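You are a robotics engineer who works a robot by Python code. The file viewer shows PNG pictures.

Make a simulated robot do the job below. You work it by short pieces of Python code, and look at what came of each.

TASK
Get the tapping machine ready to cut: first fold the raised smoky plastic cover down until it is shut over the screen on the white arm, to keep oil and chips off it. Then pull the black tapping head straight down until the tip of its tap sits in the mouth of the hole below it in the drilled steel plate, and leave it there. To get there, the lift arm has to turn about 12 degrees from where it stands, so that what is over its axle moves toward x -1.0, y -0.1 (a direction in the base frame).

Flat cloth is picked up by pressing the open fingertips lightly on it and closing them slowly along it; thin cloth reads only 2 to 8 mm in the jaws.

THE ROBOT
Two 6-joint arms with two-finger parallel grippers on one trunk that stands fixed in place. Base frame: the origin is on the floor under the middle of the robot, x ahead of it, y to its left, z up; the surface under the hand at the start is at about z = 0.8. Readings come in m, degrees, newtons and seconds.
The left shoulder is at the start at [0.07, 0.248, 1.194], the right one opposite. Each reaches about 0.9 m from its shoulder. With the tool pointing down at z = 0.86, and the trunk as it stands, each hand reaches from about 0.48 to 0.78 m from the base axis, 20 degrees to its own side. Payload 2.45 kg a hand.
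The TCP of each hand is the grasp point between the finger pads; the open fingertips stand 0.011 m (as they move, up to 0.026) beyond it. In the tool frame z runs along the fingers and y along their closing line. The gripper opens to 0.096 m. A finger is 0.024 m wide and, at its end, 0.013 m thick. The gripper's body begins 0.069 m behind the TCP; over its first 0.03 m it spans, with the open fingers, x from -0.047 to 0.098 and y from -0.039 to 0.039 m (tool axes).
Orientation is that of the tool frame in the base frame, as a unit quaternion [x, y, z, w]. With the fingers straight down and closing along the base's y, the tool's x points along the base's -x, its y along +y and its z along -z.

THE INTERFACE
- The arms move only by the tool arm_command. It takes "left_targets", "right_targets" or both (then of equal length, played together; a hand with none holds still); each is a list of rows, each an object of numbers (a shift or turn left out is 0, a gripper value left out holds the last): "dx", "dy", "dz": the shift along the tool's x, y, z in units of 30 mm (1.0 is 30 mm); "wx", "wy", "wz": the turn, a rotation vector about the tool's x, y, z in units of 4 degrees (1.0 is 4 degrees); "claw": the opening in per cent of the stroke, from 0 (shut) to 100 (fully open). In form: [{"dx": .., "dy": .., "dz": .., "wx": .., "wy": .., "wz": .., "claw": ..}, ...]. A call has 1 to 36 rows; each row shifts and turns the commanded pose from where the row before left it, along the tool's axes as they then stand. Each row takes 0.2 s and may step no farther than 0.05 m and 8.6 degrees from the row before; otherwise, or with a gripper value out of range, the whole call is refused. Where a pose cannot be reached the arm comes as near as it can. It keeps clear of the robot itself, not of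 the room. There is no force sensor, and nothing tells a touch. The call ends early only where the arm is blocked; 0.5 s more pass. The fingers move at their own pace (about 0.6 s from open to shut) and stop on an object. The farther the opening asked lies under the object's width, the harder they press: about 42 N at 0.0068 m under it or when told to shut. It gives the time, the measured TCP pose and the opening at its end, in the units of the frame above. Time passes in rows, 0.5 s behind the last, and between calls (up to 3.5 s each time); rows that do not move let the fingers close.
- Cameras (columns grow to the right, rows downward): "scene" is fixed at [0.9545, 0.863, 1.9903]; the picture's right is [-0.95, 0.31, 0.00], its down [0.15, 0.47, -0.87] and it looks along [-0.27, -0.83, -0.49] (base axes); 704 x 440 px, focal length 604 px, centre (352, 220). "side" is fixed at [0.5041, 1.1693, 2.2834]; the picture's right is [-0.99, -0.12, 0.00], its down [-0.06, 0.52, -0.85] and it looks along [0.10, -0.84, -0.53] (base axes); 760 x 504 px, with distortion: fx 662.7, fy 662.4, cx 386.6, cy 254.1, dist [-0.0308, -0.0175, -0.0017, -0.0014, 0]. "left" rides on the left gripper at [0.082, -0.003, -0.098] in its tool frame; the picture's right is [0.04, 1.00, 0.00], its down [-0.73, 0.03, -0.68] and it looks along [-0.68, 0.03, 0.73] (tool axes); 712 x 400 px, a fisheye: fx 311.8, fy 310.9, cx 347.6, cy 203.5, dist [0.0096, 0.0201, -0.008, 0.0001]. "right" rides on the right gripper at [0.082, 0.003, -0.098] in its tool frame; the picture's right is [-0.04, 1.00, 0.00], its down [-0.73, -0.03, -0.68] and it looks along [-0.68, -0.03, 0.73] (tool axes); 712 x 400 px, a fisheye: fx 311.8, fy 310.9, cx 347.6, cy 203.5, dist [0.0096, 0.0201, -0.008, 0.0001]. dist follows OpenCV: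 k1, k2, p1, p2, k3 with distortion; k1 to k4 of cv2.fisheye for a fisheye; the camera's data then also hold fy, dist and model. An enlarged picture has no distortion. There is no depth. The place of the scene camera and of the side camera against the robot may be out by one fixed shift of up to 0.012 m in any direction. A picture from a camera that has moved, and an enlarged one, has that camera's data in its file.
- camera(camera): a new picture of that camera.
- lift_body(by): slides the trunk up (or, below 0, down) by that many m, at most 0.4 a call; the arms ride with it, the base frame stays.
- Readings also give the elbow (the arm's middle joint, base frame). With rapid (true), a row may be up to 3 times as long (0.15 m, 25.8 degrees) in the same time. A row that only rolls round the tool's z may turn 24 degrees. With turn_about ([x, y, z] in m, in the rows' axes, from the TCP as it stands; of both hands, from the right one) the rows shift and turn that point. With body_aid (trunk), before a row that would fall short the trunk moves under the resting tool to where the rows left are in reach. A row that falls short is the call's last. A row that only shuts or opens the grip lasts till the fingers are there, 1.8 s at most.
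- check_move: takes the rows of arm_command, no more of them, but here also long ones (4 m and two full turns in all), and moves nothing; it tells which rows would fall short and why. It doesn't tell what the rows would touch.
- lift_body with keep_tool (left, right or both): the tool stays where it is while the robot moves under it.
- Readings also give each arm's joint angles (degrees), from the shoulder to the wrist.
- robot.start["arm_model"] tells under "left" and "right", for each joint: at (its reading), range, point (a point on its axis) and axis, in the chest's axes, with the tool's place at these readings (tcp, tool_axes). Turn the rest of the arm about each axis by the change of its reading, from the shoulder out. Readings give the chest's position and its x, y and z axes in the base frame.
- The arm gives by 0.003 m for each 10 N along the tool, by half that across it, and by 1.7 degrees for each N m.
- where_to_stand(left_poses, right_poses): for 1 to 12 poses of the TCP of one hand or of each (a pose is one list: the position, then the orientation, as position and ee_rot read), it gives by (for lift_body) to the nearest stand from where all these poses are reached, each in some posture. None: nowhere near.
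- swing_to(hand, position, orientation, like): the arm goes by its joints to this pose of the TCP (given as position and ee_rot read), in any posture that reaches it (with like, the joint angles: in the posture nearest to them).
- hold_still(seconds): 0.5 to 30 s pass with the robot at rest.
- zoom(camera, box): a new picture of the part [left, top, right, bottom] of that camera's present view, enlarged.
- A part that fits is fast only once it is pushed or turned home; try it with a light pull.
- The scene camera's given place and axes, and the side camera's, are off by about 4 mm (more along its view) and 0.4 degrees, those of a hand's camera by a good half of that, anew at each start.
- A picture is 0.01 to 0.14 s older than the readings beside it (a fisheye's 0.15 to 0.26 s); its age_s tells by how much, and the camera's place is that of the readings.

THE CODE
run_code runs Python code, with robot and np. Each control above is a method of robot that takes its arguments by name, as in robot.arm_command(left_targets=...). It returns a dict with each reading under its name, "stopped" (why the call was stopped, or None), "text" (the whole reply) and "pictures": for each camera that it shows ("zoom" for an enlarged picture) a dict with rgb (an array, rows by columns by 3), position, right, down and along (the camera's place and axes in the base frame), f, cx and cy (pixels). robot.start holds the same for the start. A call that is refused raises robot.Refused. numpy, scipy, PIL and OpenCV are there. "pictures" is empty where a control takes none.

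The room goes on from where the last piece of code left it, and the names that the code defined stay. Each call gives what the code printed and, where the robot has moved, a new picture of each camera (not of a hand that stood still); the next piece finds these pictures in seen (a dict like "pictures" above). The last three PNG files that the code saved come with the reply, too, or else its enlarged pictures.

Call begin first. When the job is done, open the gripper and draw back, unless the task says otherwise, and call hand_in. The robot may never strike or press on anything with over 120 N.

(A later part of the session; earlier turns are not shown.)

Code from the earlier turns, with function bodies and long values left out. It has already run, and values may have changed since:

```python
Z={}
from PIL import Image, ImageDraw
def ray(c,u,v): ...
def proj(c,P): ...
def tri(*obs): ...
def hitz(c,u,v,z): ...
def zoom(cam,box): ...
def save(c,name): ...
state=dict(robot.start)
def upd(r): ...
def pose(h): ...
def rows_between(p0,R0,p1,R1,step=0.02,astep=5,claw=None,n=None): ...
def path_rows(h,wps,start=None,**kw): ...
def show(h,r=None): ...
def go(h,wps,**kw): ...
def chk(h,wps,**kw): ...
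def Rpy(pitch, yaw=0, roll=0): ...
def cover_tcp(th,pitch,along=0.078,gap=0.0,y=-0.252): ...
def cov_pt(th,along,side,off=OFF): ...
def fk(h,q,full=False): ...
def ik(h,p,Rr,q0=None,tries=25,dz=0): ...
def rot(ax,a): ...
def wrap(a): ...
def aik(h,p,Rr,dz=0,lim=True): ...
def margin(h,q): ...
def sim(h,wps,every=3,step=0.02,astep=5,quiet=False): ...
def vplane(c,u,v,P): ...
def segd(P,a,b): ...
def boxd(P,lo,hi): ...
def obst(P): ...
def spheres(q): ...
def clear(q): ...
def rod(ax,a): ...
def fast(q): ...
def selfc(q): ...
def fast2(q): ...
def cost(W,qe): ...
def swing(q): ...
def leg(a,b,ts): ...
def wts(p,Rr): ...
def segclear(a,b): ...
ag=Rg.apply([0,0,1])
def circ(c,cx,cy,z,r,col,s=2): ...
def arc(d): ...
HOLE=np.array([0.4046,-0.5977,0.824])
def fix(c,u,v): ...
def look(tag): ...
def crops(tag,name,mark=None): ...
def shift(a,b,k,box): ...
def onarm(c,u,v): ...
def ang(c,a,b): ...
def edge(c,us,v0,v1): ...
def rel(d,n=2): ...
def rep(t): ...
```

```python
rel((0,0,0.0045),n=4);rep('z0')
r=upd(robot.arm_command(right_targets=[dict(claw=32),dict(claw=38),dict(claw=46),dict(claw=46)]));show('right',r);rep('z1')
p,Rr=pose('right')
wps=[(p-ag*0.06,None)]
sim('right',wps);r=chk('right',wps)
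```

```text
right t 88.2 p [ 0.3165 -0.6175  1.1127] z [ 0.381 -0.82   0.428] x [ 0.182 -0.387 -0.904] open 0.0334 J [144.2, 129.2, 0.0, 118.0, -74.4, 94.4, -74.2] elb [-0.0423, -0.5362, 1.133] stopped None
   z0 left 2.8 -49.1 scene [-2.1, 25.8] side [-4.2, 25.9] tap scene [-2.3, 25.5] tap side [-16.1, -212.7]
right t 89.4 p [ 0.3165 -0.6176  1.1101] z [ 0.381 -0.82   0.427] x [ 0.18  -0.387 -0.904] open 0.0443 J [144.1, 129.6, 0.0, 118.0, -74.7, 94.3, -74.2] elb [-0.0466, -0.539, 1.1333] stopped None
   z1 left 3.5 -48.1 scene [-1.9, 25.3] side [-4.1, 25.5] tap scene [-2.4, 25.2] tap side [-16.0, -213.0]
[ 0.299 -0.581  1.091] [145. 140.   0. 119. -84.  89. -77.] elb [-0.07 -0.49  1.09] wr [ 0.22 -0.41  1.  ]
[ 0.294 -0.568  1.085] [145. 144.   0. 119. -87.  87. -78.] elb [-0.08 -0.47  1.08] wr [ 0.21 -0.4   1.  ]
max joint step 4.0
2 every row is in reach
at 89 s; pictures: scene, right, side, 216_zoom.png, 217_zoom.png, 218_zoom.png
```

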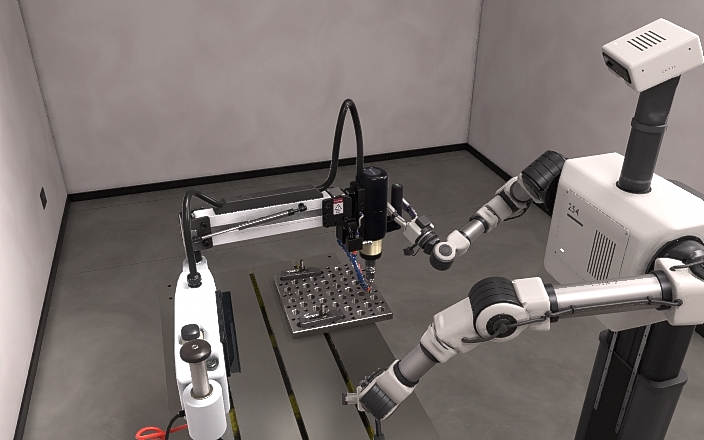

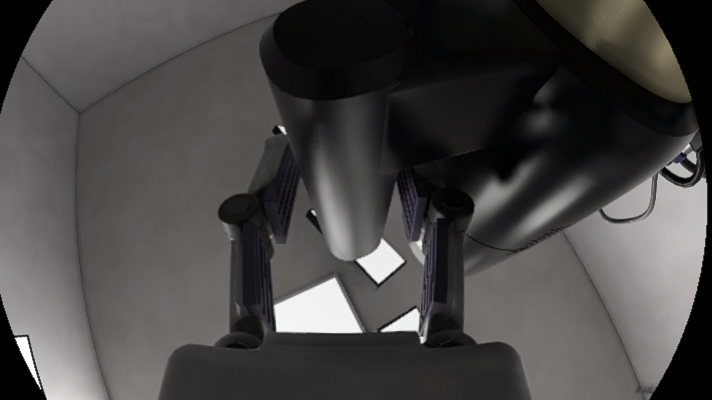

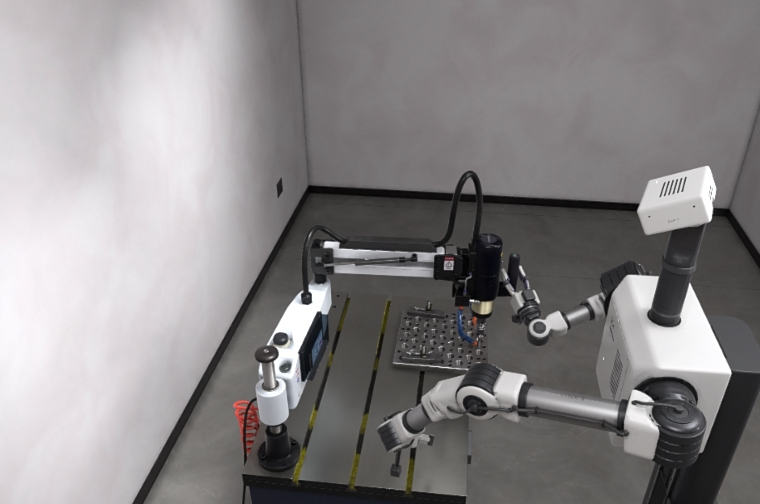

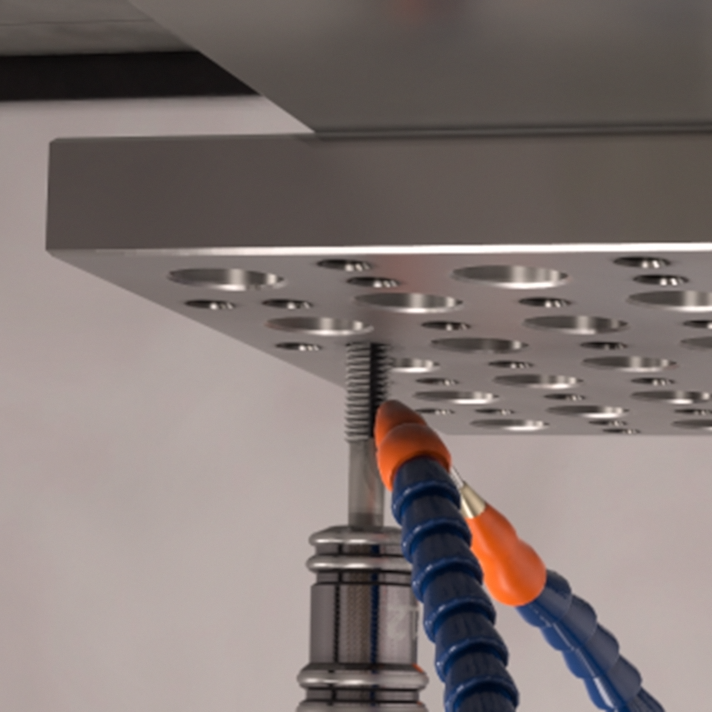

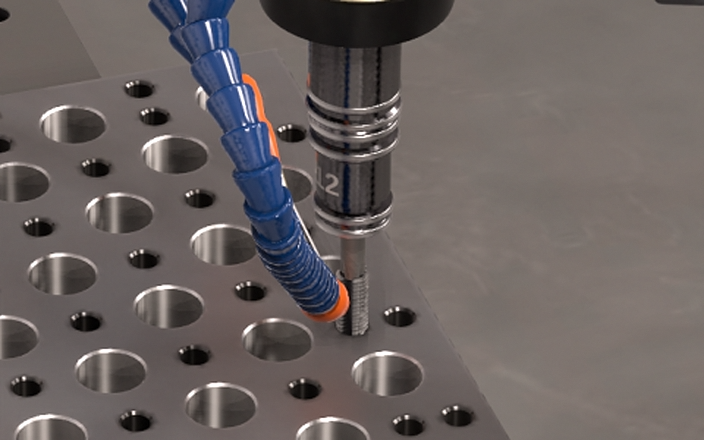

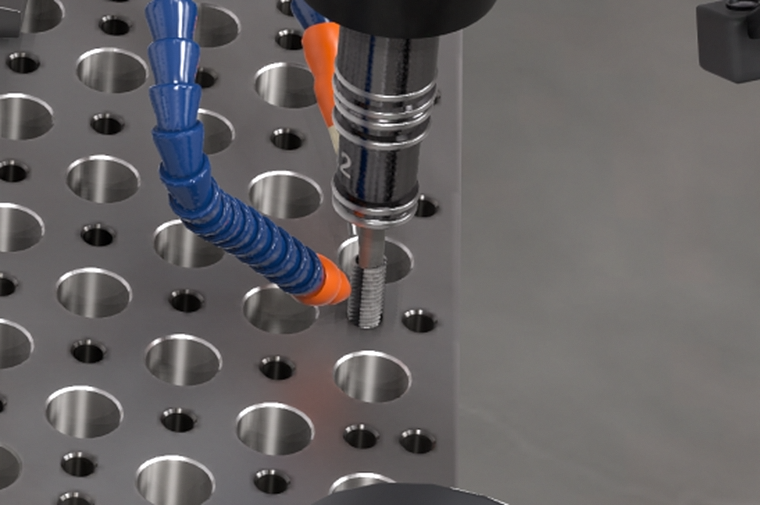

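```python
p,Rr=pose('right');hz=np.array([ag[0],ag[1],0]);hz/=np.linalg.norm(hz)
w1=[(p-hz*0.055+[0,0,0.004],None)]
w2=[(p-hz*0.07+[-0.04,0,0.02],None),([0.19,-0.52,1.13],Rpy(108,-50))]
sim('right',w1+w2);r=chk('right',w1+w2)
assert 'every row' in r['text']
go('right',w1,step=0.006)
go('right',w2,step=0.015)
upd(robot.arm_command(right_targets=[dict(claw=100)]))
upd(robot.hold_still(seconds=10))
rep('z2');crops('z2','c9.png',[(HOLE,.0062,'lime')])
```

```text
[ 0.293 -0.568  1.114] [144. 139.   0. 125. -83.  91. -81.] elb [-0.07 -0.5   1.1 ] wr [ 0.21 -0.4   1.03]
[ 0.247 -0.554  1.13 ] [134. 136.   0. 131. -85.  98. -80.] elb [-0.1  -0.51  1.13] wr [ 0.17 -0.38  1.04]
[ 0.204 -0.529  1.13 ] [117. 132.   0. 138. -88.  97. -70.] elb [-0.14 -0.53  1.2 ] wr [ 0.09 -0.37  1.06]
[ 0.19 -0.52  1.13] [111. 132.   0. 140. -90.  97. -66.] elb [-0.15 -0.53  1.22] wr [ 0.06 -0.37  1.07]
max joint step 5.8
7 every row is in reach
right t 91.8 p [ 0.2932 -0.5678  1.1139] z [ 0.381 -0.821  0.425] x [ 0.18  -0.385 -0.905] open 0.0443 J [142.6, 138.2, 0.0, 124.8, -82.9, 91.8, -80.5] elb [-0.0724, -0.5, 1.1032] stopped None
right t 94.0 p [ 0.1891 -0.5189  1.1304] z [ 0.614 -0.726  0.31 ] x [ 0.199 -0.237 -0.951] open 0.0443 J [110.3, 131.7, 0.0, 139.6, -90.2, 96.8, -65.2] elb [-0.1554, -0.5302, 1.2294] stopped None
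   z2 left 3.8 -48.0 scene [-2.0, 25.3] side [-4.2, 25.4] tap scene [-2.3, 25.4] tap side [-3.4, 27.1]
at 105 s; pictures: scene, right, side, c9.png
```

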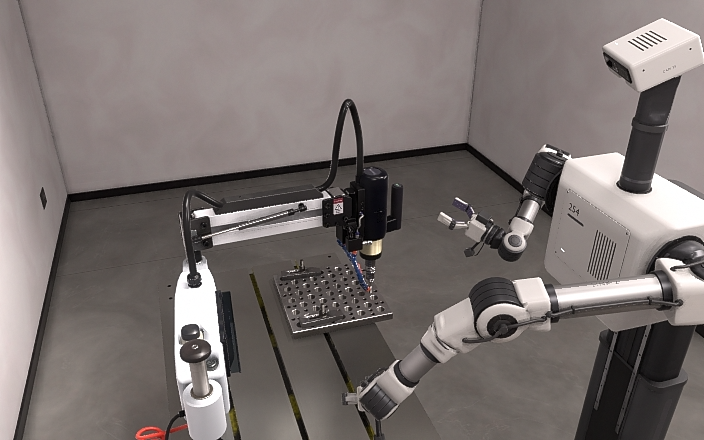

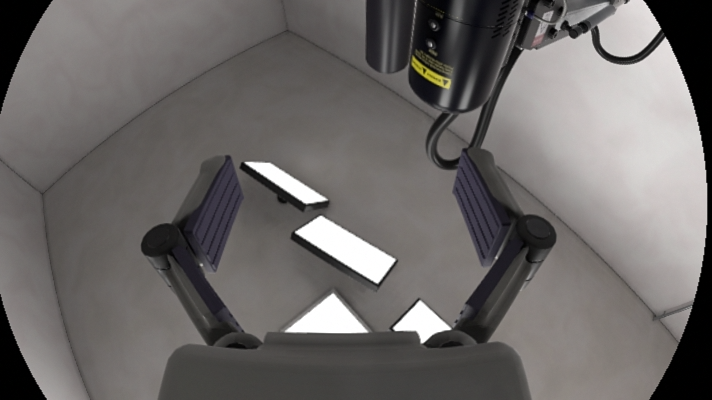

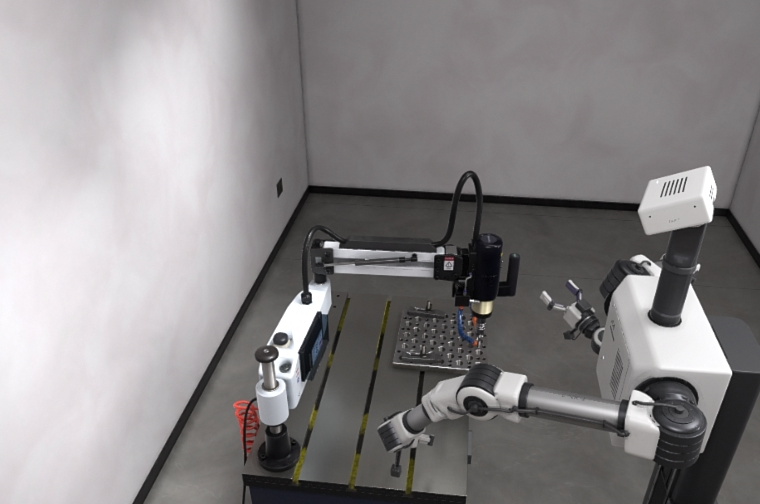

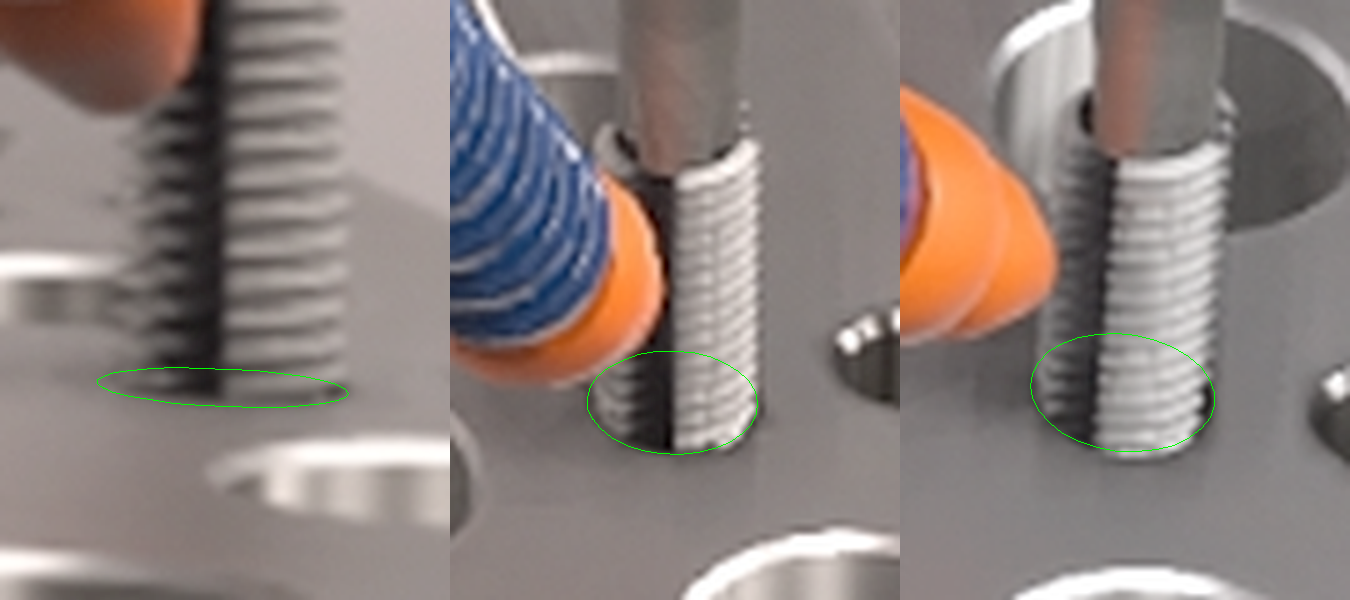

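```python
go('left',[([0.63,0.05,1.0],Rpy(55,-60))],step=0.025)
upd(robot.hold_still(seconds=0.5))
cL=robot.camera(camera='left')['pictures']['left'];u,v=proj(cL,[0.88,-0.257,1.055])
a=zoom('left',[u-70,v-70,u+70,v+70]);Image.fromarray(a['rgb']).rotate(180).save('screen.png')
go('left',[([0.62,0.247,1.15],Rpy(70))],step=0.025)
save(zoom('side',[290,345,335,390]),'cover.png')
b=zoom('scene',[345,255,395,305]);save(b,'tap.png');Z['fs']=b
print(shift('u1','f','s',(310,60,405,210)))
```

```text
left t 107.2 p [0.6288 0.0506 1.0007] z [ 0.406 -0.712 -0.573] x [-0.288  0.496 -0.819] open 0.0959 J [105.6, -7.2, 0.0, 91.6, -63.1, 49.3, 16.4] elb [0.4351, 0.2025, 1.4139] stopped None
left t 110.9 p [0.6177 0.2467 1.1515] z [ 0.94   0.    -0.341] x [-0.341  0.    -0.94 ] open 0.0959 J [124.7, 0.1, 0.0, 125.8, -0.2, 71.3, 0.0] elb [0.3961, 0.2499, 1.5342] stopped None
(np.float32(-2.0), np.float32(25.3), 0.87)
at 111 s; pictures: scene, left, side, screen.png, cover.png, tap.png
```

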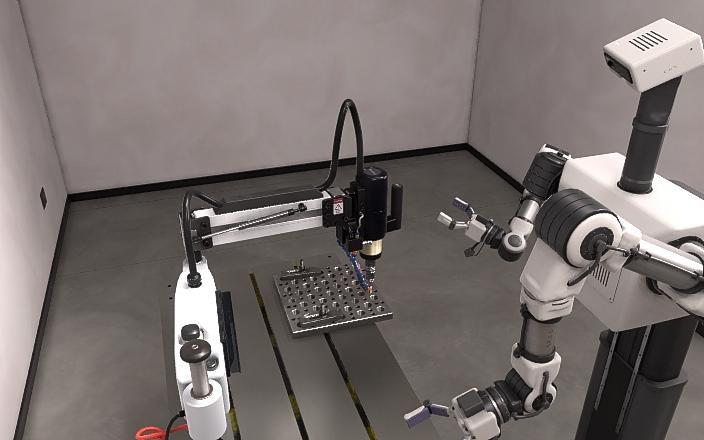

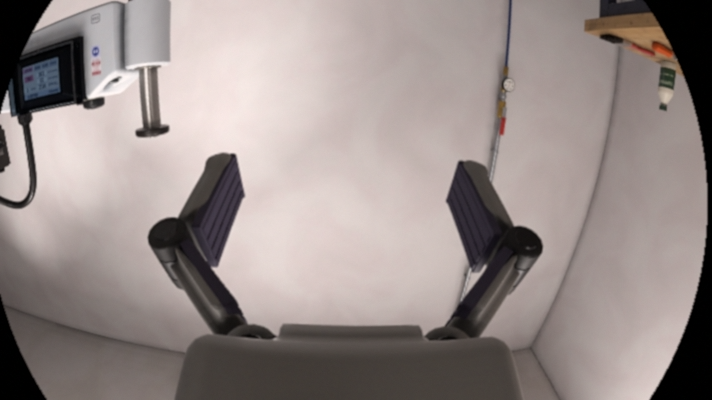

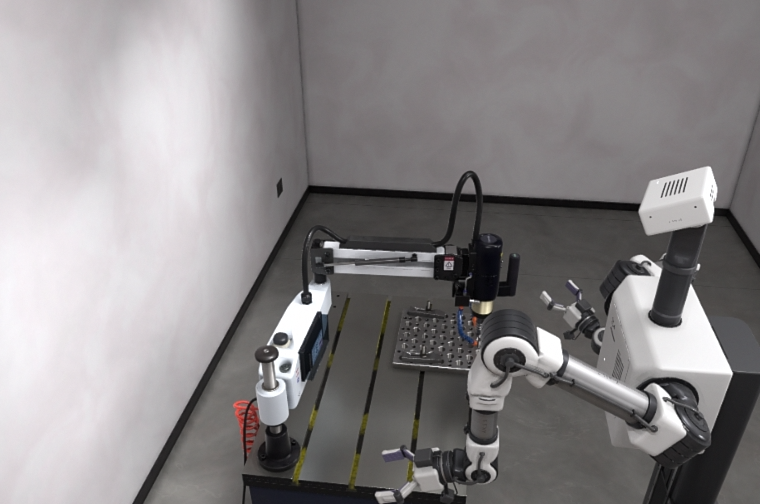

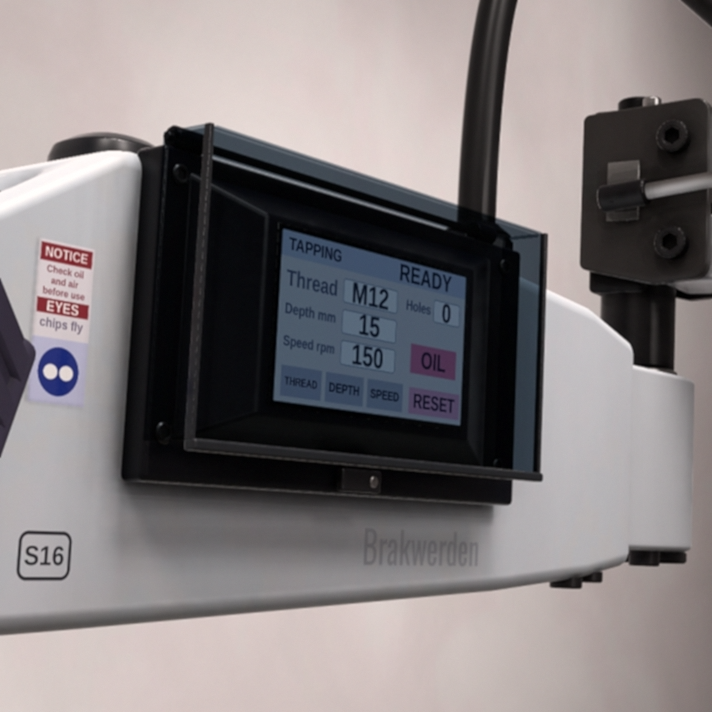

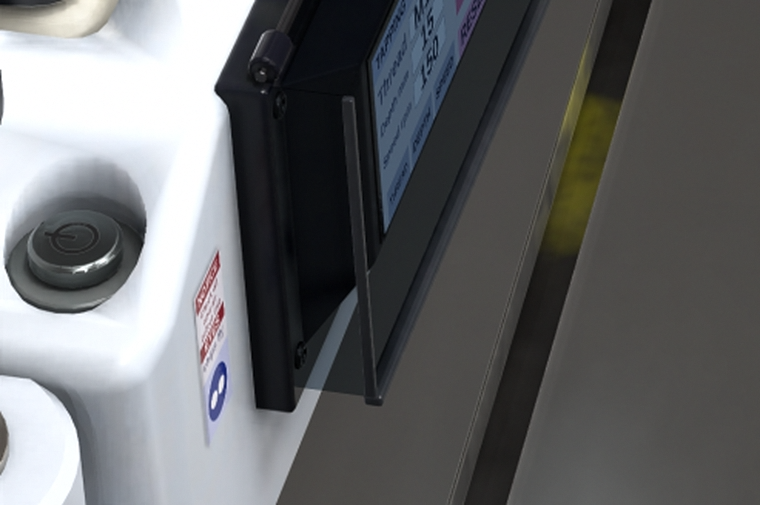

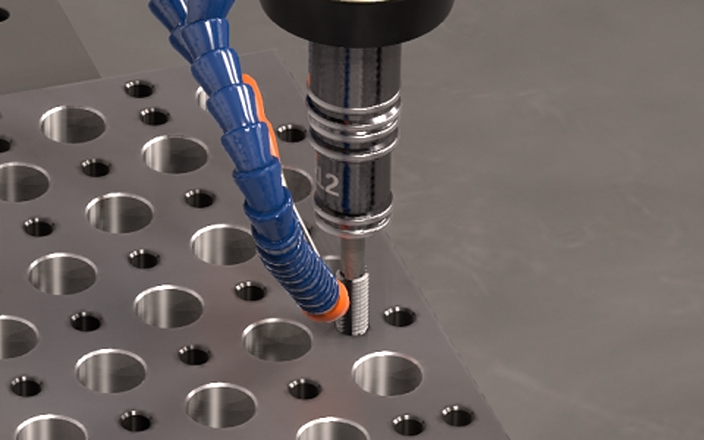

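Request:
hand_in()

```text
Handed in.
```

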